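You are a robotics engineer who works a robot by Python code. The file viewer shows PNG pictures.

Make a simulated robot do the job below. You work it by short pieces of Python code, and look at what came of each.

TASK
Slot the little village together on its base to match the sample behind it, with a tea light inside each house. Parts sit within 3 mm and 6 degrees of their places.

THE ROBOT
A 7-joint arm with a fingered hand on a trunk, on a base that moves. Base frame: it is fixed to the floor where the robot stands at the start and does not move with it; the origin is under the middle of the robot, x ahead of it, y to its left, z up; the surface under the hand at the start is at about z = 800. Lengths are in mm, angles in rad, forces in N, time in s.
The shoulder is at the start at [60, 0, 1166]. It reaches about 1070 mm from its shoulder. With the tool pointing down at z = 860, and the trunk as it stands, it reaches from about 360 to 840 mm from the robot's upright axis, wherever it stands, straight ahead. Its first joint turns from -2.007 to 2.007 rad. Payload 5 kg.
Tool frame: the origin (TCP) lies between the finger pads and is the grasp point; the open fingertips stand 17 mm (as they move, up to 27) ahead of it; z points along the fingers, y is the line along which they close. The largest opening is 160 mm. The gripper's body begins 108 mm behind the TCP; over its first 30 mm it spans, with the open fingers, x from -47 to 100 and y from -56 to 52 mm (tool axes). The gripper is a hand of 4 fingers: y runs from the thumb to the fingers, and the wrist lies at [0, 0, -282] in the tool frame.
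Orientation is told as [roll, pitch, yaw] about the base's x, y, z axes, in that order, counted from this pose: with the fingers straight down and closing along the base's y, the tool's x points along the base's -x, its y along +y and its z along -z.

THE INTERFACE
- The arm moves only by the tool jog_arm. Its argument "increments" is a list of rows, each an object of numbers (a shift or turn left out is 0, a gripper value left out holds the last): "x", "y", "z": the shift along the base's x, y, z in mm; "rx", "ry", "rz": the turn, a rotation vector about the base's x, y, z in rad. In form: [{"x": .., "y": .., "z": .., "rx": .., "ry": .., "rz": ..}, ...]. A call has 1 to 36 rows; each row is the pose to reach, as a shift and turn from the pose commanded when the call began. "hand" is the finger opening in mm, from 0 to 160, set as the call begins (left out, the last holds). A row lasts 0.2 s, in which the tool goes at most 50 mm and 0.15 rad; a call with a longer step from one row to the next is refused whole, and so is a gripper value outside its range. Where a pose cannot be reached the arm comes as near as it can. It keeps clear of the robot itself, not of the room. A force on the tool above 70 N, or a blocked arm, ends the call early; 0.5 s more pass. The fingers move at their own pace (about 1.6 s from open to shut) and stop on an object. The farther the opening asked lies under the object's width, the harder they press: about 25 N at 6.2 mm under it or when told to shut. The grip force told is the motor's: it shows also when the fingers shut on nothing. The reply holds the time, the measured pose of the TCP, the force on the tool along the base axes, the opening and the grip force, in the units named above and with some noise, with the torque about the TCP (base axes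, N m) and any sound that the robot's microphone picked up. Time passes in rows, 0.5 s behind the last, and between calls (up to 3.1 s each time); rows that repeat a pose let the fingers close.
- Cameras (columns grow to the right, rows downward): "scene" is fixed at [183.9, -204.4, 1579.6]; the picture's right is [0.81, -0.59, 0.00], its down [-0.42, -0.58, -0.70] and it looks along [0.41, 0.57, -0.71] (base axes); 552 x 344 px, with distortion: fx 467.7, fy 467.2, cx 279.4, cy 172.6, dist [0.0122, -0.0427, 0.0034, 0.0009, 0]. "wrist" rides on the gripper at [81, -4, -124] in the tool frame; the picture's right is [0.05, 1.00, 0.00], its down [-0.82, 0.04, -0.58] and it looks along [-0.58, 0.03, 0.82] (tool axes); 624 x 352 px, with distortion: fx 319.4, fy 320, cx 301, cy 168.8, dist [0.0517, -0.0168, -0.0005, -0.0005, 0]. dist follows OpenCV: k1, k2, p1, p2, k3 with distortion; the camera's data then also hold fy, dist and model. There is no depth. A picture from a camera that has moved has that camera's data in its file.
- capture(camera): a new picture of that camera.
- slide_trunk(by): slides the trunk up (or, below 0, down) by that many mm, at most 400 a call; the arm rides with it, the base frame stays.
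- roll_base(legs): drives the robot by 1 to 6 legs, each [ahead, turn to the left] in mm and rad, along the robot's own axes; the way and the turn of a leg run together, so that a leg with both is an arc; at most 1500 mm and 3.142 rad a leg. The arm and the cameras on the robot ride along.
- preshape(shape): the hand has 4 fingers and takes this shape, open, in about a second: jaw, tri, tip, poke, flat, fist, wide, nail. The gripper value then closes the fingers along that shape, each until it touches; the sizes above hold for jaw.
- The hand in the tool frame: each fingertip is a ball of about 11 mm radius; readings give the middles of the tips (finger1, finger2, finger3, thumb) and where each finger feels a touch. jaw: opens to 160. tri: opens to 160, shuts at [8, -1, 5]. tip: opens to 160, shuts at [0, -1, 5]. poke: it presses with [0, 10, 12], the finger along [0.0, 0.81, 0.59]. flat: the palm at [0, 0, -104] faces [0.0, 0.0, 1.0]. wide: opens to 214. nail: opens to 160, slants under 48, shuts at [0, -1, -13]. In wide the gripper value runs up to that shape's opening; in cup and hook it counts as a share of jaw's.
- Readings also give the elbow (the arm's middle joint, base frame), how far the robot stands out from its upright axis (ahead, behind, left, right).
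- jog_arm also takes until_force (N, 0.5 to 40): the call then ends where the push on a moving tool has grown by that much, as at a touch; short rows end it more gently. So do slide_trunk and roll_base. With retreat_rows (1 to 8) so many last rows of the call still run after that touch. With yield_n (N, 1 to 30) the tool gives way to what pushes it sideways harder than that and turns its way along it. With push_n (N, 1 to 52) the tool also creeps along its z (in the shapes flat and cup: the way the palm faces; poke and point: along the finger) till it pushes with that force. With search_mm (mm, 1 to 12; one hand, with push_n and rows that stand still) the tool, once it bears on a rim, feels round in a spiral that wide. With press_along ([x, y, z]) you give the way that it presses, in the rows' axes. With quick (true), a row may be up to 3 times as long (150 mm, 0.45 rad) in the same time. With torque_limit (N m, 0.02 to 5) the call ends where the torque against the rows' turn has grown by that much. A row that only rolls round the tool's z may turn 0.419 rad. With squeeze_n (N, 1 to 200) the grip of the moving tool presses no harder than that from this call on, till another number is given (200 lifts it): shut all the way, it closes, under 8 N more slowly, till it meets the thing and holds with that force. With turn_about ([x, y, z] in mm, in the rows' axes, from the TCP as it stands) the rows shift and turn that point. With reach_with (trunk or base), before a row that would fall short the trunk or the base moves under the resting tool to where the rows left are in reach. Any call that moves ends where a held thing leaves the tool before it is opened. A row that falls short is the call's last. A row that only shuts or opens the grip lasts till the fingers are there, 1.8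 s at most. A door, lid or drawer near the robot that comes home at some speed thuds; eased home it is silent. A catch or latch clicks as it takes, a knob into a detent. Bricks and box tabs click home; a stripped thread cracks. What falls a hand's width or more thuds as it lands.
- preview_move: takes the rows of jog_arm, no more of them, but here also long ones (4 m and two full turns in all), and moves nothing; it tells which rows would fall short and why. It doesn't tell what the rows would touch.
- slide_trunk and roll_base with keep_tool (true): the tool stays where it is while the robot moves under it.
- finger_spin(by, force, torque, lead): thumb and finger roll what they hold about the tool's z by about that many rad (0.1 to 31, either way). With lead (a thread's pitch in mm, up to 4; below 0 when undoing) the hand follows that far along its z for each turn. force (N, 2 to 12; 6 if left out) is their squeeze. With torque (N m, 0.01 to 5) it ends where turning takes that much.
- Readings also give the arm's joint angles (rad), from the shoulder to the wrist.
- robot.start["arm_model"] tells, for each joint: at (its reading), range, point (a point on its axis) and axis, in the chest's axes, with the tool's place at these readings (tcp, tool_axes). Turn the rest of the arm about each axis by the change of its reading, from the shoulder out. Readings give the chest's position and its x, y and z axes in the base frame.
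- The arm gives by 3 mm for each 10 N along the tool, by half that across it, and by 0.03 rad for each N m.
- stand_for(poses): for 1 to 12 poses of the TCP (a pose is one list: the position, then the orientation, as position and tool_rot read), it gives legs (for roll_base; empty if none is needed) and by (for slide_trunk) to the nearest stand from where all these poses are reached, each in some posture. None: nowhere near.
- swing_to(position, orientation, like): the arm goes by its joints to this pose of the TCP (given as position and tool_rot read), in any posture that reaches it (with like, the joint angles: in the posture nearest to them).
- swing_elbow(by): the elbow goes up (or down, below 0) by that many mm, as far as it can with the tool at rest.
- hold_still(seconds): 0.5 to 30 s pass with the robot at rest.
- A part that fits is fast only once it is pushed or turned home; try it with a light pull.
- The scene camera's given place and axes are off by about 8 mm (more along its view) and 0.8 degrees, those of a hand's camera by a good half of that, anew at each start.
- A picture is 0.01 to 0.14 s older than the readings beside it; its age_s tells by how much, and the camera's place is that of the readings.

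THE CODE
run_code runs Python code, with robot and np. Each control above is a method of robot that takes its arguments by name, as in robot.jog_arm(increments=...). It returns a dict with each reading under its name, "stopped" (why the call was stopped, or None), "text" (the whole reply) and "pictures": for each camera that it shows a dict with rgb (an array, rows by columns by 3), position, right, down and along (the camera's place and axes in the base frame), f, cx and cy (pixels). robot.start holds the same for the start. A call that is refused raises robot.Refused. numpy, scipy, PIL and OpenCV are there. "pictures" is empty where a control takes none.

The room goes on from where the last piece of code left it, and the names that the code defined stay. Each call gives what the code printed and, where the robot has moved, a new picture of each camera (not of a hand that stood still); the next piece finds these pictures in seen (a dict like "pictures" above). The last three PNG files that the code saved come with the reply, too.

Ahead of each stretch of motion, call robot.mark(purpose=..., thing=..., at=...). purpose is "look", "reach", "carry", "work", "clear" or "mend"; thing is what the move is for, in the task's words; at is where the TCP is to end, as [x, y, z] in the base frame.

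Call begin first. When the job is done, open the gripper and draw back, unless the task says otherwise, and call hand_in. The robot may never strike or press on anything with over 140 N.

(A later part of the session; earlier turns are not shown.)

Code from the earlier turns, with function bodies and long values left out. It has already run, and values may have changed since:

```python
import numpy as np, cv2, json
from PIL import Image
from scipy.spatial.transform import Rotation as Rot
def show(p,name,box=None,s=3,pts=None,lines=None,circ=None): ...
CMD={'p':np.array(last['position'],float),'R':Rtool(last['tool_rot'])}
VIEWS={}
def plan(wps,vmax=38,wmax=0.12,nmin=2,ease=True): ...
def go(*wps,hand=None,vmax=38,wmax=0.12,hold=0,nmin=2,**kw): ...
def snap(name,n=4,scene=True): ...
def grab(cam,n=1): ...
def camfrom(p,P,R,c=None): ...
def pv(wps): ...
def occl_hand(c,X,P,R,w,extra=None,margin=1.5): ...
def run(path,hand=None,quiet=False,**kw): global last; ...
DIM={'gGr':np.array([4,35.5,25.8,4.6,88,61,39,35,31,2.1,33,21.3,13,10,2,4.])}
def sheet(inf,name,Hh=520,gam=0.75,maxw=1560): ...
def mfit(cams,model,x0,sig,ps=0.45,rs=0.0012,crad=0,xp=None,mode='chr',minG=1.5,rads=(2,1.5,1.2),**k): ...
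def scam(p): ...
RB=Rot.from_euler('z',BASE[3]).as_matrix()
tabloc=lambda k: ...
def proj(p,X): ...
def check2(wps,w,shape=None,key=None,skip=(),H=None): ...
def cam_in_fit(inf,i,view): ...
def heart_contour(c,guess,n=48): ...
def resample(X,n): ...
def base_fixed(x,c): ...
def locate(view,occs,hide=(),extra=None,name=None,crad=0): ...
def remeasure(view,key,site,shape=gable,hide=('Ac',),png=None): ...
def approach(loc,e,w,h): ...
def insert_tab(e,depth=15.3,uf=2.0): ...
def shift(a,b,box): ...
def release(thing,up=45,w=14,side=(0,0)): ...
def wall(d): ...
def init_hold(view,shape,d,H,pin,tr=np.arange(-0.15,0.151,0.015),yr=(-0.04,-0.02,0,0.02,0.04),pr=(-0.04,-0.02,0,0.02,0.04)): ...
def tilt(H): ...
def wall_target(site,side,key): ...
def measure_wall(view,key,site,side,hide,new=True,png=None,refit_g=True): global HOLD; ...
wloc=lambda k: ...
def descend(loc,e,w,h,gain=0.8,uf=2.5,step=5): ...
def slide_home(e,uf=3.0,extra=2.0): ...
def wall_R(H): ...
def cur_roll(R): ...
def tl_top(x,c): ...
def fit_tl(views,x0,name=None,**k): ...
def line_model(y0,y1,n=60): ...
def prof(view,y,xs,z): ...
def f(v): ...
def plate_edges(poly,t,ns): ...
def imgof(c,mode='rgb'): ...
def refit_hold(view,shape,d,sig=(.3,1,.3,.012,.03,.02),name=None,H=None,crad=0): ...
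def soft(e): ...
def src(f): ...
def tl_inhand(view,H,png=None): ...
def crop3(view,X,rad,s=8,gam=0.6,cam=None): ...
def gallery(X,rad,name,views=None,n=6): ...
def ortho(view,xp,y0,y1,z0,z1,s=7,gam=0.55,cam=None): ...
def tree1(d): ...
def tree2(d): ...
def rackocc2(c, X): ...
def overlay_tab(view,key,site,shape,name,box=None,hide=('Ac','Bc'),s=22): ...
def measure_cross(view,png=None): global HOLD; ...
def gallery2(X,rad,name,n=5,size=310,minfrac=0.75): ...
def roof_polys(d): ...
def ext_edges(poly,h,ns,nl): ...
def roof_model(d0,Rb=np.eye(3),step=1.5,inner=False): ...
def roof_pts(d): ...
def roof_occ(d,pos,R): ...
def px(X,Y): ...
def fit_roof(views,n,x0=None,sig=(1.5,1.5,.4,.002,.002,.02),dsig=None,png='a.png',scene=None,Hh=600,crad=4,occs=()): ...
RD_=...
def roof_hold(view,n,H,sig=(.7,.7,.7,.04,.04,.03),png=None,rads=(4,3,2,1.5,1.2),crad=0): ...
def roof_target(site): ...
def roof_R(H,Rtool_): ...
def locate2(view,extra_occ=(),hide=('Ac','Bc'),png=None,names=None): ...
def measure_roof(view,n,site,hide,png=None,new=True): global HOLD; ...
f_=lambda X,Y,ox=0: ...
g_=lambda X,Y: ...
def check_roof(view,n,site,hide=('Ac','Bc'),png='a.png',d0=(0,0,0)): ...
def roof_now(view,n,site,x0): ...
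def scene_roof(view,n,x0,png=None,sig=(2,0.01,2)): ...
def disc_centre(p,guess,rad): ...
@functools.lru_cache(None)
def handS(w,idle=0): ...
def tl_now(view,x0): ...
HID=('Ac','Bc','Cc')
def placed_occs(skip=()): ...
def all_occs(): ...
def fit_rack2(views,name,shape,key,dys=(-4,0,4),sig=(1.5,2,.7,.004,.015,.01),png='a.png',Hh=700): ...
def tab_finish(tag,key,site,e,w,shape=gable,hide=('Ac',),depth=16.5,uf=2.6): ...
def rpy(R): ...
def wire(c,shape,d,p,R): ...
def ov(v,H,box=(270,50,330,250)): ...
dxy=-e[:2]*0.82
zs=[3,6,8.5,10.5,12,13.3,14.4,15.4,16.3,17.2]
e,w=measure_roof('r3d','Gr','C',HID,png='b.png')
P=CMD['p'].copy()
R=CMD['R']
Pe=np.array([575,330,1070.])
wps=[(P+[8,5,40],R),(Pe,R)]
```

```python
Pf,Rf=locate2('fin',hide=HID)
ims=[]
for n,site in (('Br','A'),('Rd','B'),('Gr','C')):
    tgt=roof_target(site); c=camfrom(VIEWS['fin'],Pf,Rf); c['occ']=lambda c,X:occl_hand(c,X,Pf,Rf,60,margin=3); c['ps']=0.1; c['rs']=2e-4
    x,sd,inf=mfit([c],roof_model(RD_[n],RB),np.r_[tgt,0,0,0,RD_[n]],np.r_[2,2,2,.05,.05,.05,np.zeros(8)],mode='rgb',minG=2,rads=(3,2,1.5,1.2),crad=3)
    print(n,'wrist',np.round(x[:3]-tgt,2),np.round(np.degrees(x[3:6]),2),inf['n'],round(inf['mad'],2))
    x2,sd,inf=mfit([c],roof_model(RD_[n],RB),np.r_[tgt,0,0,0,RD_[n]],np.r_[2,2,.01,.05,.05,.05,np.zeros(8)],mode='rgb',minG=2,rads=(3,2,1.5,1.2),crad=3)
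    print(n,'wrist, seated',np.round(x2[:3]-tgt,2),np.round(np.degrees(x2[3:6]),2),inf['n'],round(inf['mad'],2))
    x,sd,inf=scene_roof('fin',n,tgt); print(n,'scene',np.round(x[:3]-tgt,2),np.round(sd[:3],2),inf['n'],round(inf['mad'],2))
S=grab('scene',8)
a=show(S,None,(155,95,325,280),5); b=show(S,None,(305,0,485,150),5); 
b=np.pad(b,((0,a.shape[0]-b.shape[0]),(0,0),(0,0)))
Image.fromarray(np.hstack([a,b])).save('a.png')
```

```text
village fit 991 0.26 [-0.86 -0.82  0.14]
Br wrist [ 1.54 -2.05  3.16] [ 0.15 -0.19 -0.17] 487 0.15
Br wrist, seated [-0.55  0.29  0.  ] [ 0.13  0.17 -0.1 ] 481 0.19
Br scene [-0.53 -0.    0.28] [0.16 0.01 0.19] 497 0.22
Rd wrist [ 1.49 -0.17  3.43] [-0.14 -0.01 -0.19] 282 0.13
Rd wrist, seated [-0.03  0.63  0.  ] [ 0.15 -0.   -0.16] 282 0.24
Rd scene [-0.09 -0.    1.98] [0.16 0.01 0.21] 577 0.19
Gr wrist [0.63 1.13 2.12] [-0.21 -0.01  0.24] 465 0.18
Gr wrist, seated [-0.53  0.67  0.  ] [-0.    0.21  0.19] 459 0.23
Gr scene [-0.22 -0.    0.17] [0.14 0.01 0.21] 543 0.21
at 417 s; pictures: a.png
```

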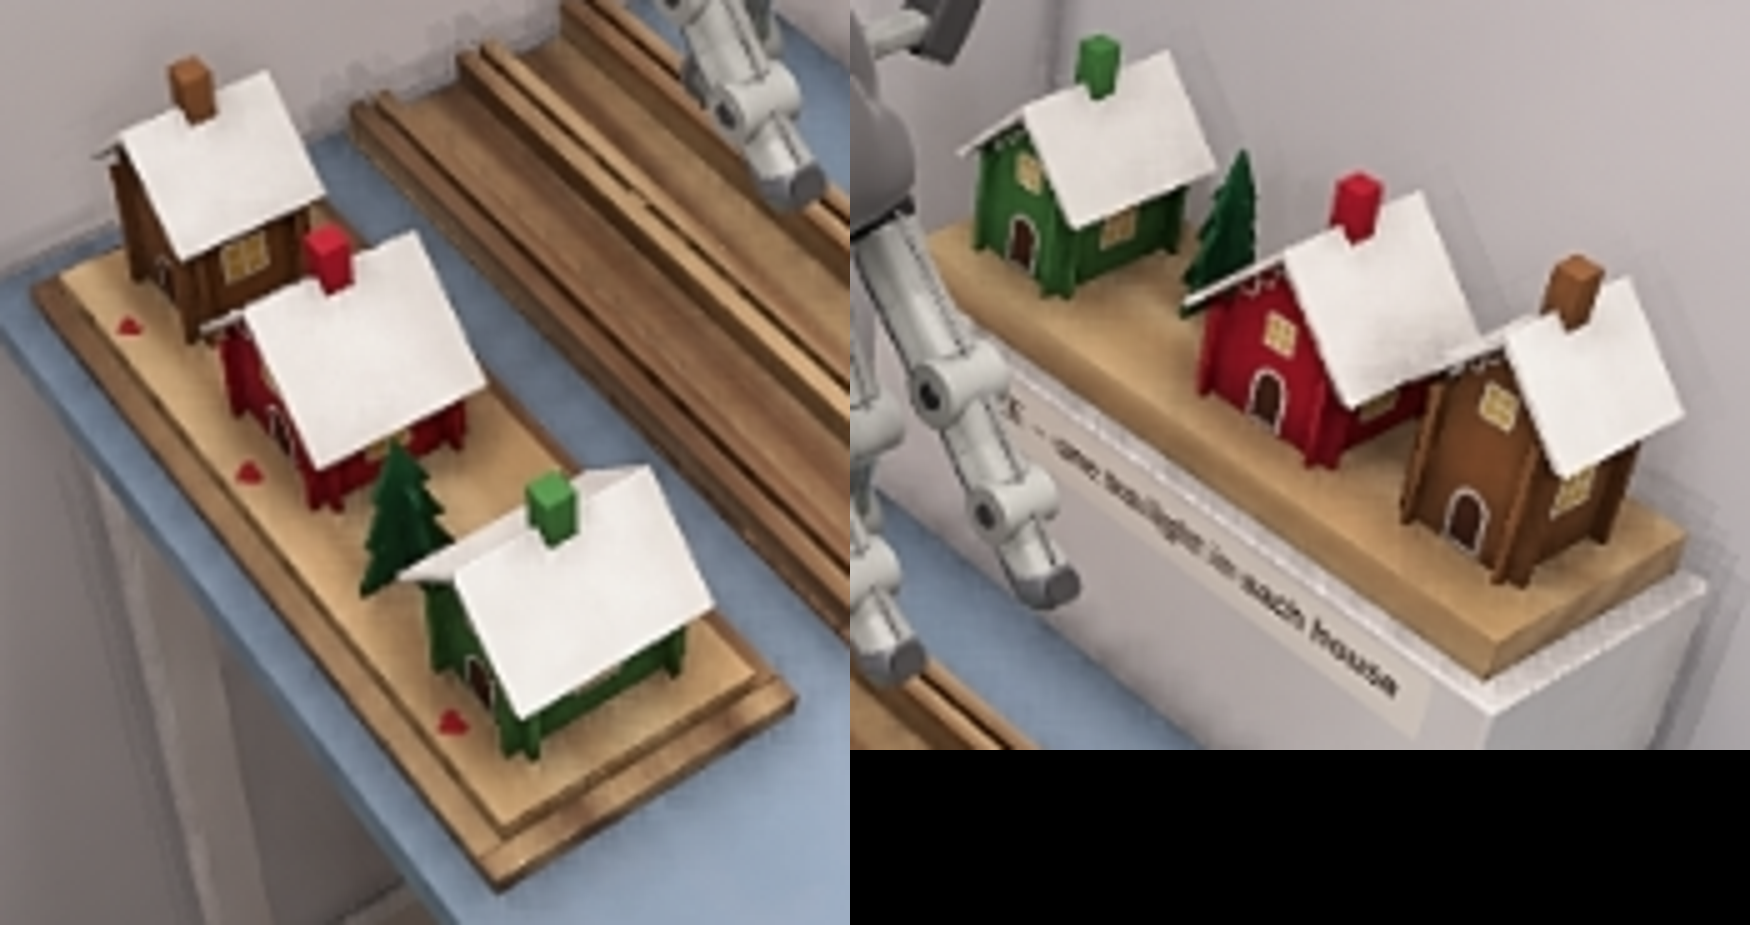

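```python
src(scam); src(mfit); print(RD_); print({k:np.round(v,2).tolist() for k,v in DIM.items() if k[0] in 'gw'})
print([roof_target(s).round(2) for s in 'ABC'])
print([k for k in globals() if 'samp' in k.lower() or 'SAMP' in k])
# a scene picture with the sample unobstructed
vs=[k for k,v in VIEWS.items() if 'scene' in v]; print(vs[-25:])
```

```text
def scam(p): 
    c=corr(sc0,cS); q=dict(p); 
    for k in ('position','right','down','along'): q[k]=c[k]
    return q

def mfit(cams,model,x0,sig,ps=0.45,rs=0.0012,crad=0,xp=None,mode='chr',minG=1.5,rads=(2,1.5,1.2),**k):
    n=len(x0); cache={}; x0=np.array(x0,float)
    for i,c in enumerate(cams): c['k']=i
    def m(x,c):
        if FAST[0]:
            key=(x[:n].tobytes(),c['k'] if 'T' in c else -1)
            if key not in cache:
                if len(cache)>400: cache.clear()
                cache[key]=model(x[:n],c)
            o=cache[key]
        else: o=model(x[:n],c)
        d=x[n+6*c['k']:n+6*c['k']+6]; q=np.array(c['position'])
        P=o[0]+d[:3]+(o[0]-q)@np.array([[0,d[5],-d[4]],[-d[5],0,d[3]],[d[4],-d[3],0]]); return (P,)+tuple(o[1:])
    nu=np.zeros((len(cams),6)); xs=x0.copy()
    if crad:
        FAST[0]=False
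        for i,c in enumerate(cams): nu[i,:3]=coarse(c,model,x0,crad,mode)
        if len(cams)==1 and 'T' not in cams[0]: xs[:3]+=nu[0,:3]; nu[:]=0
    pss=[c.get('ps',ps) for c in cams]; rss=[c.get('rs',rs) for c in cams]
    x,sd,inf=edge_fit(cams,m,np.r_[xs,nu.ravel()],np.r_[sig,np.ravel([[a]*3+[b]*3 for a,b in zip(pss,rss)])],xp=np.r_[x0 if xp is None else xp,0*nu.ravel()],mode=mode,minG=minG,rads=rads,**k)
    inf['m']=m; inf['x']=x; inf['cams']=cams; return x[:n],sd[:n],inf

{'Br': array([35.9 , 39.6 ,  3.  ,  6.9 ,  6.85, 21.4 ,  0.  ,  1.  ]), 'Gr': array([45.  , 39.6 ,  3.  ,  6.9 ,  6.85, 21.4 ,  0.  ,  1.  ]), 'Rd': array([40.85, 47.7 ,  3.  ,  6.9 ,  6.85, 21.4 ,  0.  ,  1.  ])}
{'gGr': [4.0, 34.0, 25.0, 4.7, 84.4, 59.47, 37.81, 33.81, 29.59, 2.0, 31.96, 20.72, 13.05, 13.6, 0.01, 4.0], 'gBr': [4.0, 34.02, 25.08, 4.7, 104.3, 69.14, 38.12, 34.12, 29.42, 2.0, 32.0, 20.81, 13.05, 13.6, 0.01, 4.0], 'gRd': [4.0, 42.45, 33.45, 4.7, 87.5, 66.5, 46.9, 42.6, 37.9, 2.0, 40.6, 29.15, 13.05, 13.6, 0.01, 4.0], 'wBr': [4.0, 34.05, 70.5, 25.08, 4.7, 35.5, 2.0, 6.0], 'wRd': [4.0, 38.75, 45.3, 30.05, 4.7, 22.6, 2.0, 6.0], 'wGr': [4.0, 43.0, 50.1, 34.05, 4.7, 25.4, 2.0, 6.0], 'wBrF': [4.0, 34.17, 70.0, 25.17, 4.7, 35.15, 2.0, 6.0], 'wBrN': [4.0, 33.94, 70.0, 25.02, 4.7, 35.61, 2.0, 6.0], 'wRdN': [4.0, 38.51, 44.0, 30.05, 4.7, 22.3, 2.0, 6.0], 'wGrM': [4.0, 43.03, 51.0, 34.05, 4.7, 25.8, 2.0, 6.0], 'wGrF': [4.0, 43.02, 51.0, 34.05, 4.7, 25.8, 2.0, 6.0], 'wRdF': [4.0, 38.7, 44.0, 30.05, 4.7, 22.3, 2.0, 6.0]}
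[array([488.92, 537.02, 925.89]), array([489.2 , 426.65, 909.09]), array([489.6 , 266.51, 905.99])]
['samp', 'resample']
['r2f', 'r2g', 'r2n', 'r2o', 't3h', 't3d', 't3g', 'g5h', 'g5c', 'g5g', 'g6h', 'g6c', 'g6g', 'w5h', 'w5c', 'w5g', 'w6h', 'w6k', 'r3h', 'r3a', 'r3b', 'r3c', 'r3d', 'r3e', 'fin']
at 417 s; pictures: none, as the robot has not moved
```

```python
from scipy.optimize import least_squares
T={n:roof_target(s) for n,s in (('Br','A'),('Rd','B'),('Gr','C'))}
def row_model(ctr,R0_):
    mds={n:roof_model(RD_[n],np.eye(3)) for n in T}
    def m(x,c):
        Rz=Rot.from_euler('z',x[3]).as_matrix()@R0_; out=[]
        for n in T:
            q=ctr+x[:3]+Rz@(RB.T@(T[n]-T['Rd'])+(np.array([x[4],0,x[5]]) if n=='Rd' else 0))
            dd=RD_[n].copy(); out.append(mds[n](np.r_[q,Rot.from_matrix(Rz).as_rotvec(),dd],c))
        P=np.vstack([o[0] for o in out]); Tn=np.vstack([o[1] for o in out]); v=None if out[0][2] is None else np.concatenate([o[2] for o in out])
        return P,Tn,v
    return m
cS_=scam(VIEWS['w6k']['scene'])
# chimney tops of the sample, read from the enlarged picture
px={'Gr':(305+(1100-850)/5-.5,43/5-.5),'Rd':(305+(1358-850)/5-.5,180/5-.5),'Br':(305+(1577-850)/5-.5,264/5-.5)}
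def res(x):
    Rz=Rot.from_euler('z',x[3]).as_matrix()
    return np.ravel([proj(cS_,(x[:3]+Rz@(RB.T@(T[n]-T['Rd']))+[0,0,21.4])[None])[0]-px[n] for n in T])
s=least_squares(res,[880,400,1010,np.pi]); print(s.x,s.fun)
for nm,vs,ctr,R0_ in (('sample',['w6k','w6h'],s.x[:3],Rot.from_euler('z',s.x[3]).as_matrix()),('ours',['fin'],T['Rd'],RB)):
    for v in vs:
        c=scam(VIEWS[v]['scene']); c['ps']=0.01; c['rs']=1e-5
        x,sd,inf=mfit([c],row_model(ctr,R0_),np.zeros(6),np.array([10,10,10,.05,3,3]),mode='rgb',minG=2,rads=(3,2,1.5,1.2))
        print(nm,v,np.round(x,2),np.round(sd,2),inf['n'],round(inf['mad'],2))
    sheet(inf,'a.png' if nm=='sample' else 'b.png',800,gam=1)
```

```text
[ 915.36  356.51 1038.2     3.15] [-0.06 -0.23  0.1   0.43 -0.04 -0.2 ]
sample w6k [-7.87 -7.21  4.37 -0.01 -0.14  0.9 ] [0.7  0.53 0.51 0.   0.26 0.22] 1470 0.21
sample w6h [-7.93 -7.26  4.42 -0.01 -0.13  0.9 ] [0.7  0.53 0.51 0.   0.26 0.22] 1469 0.21
ours fin [-1.33 -1.82  2.36  0.    0.19  1.53] [0.24 0.46 0.54 0.   0.17 0.24] 1626 0.22
at 417 s; pictures: a.png, b.png
```

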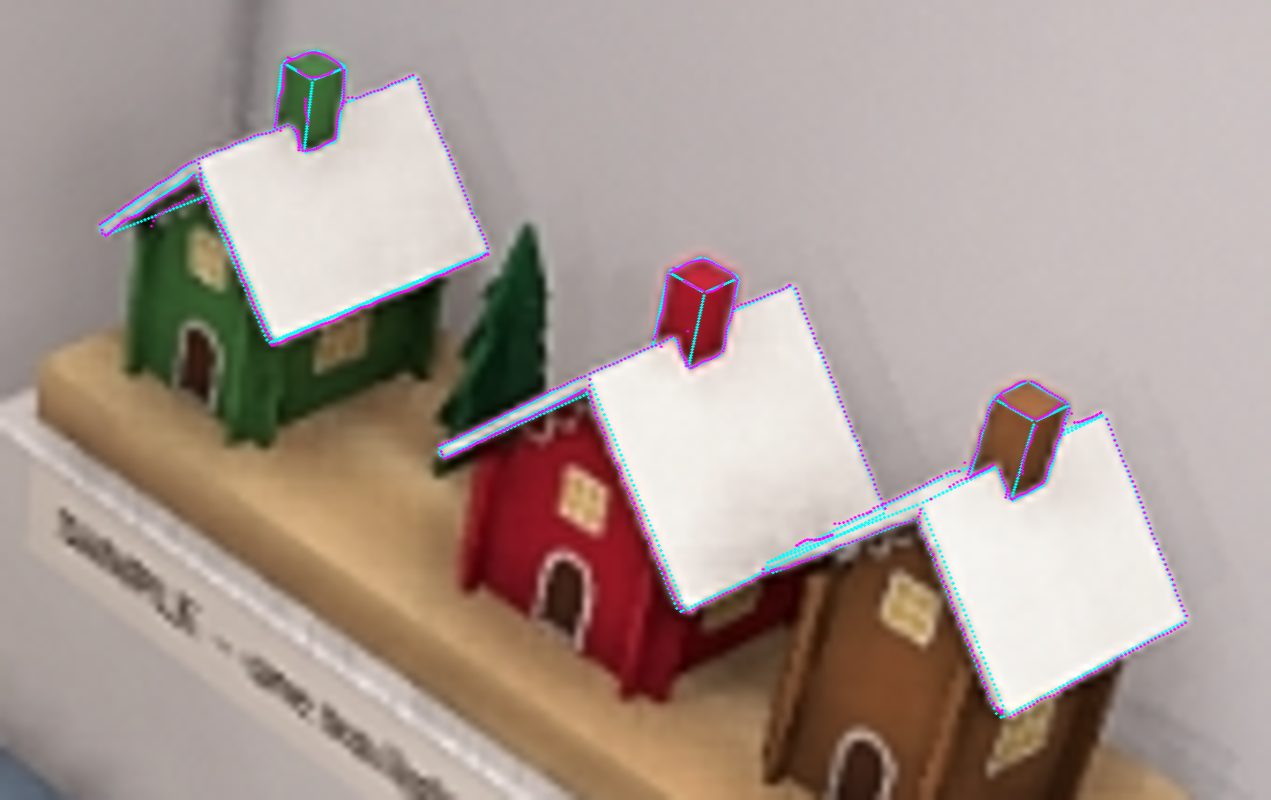

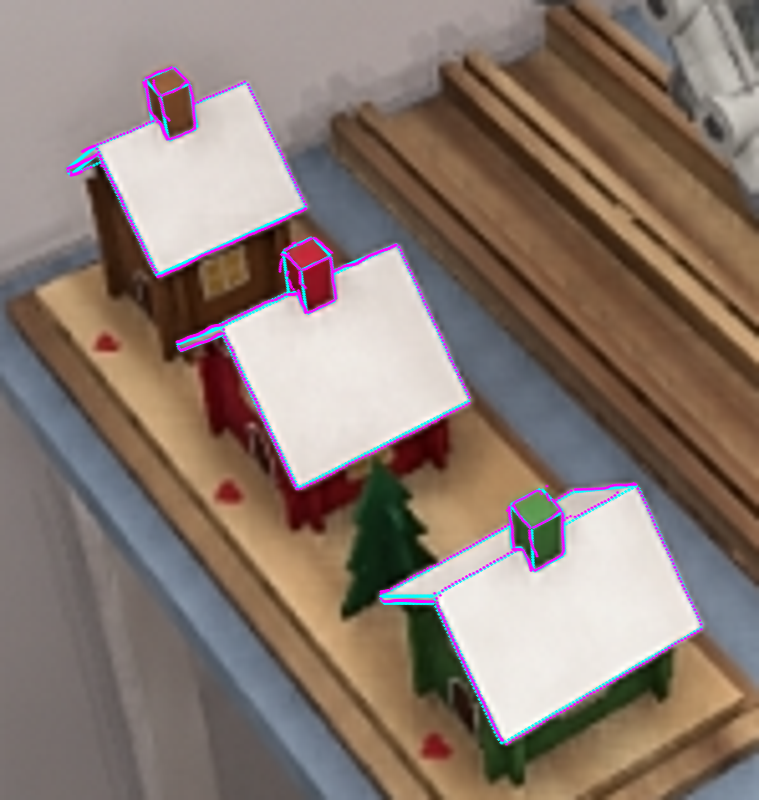

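Request:
hand_in()

```text
Handed in.
```

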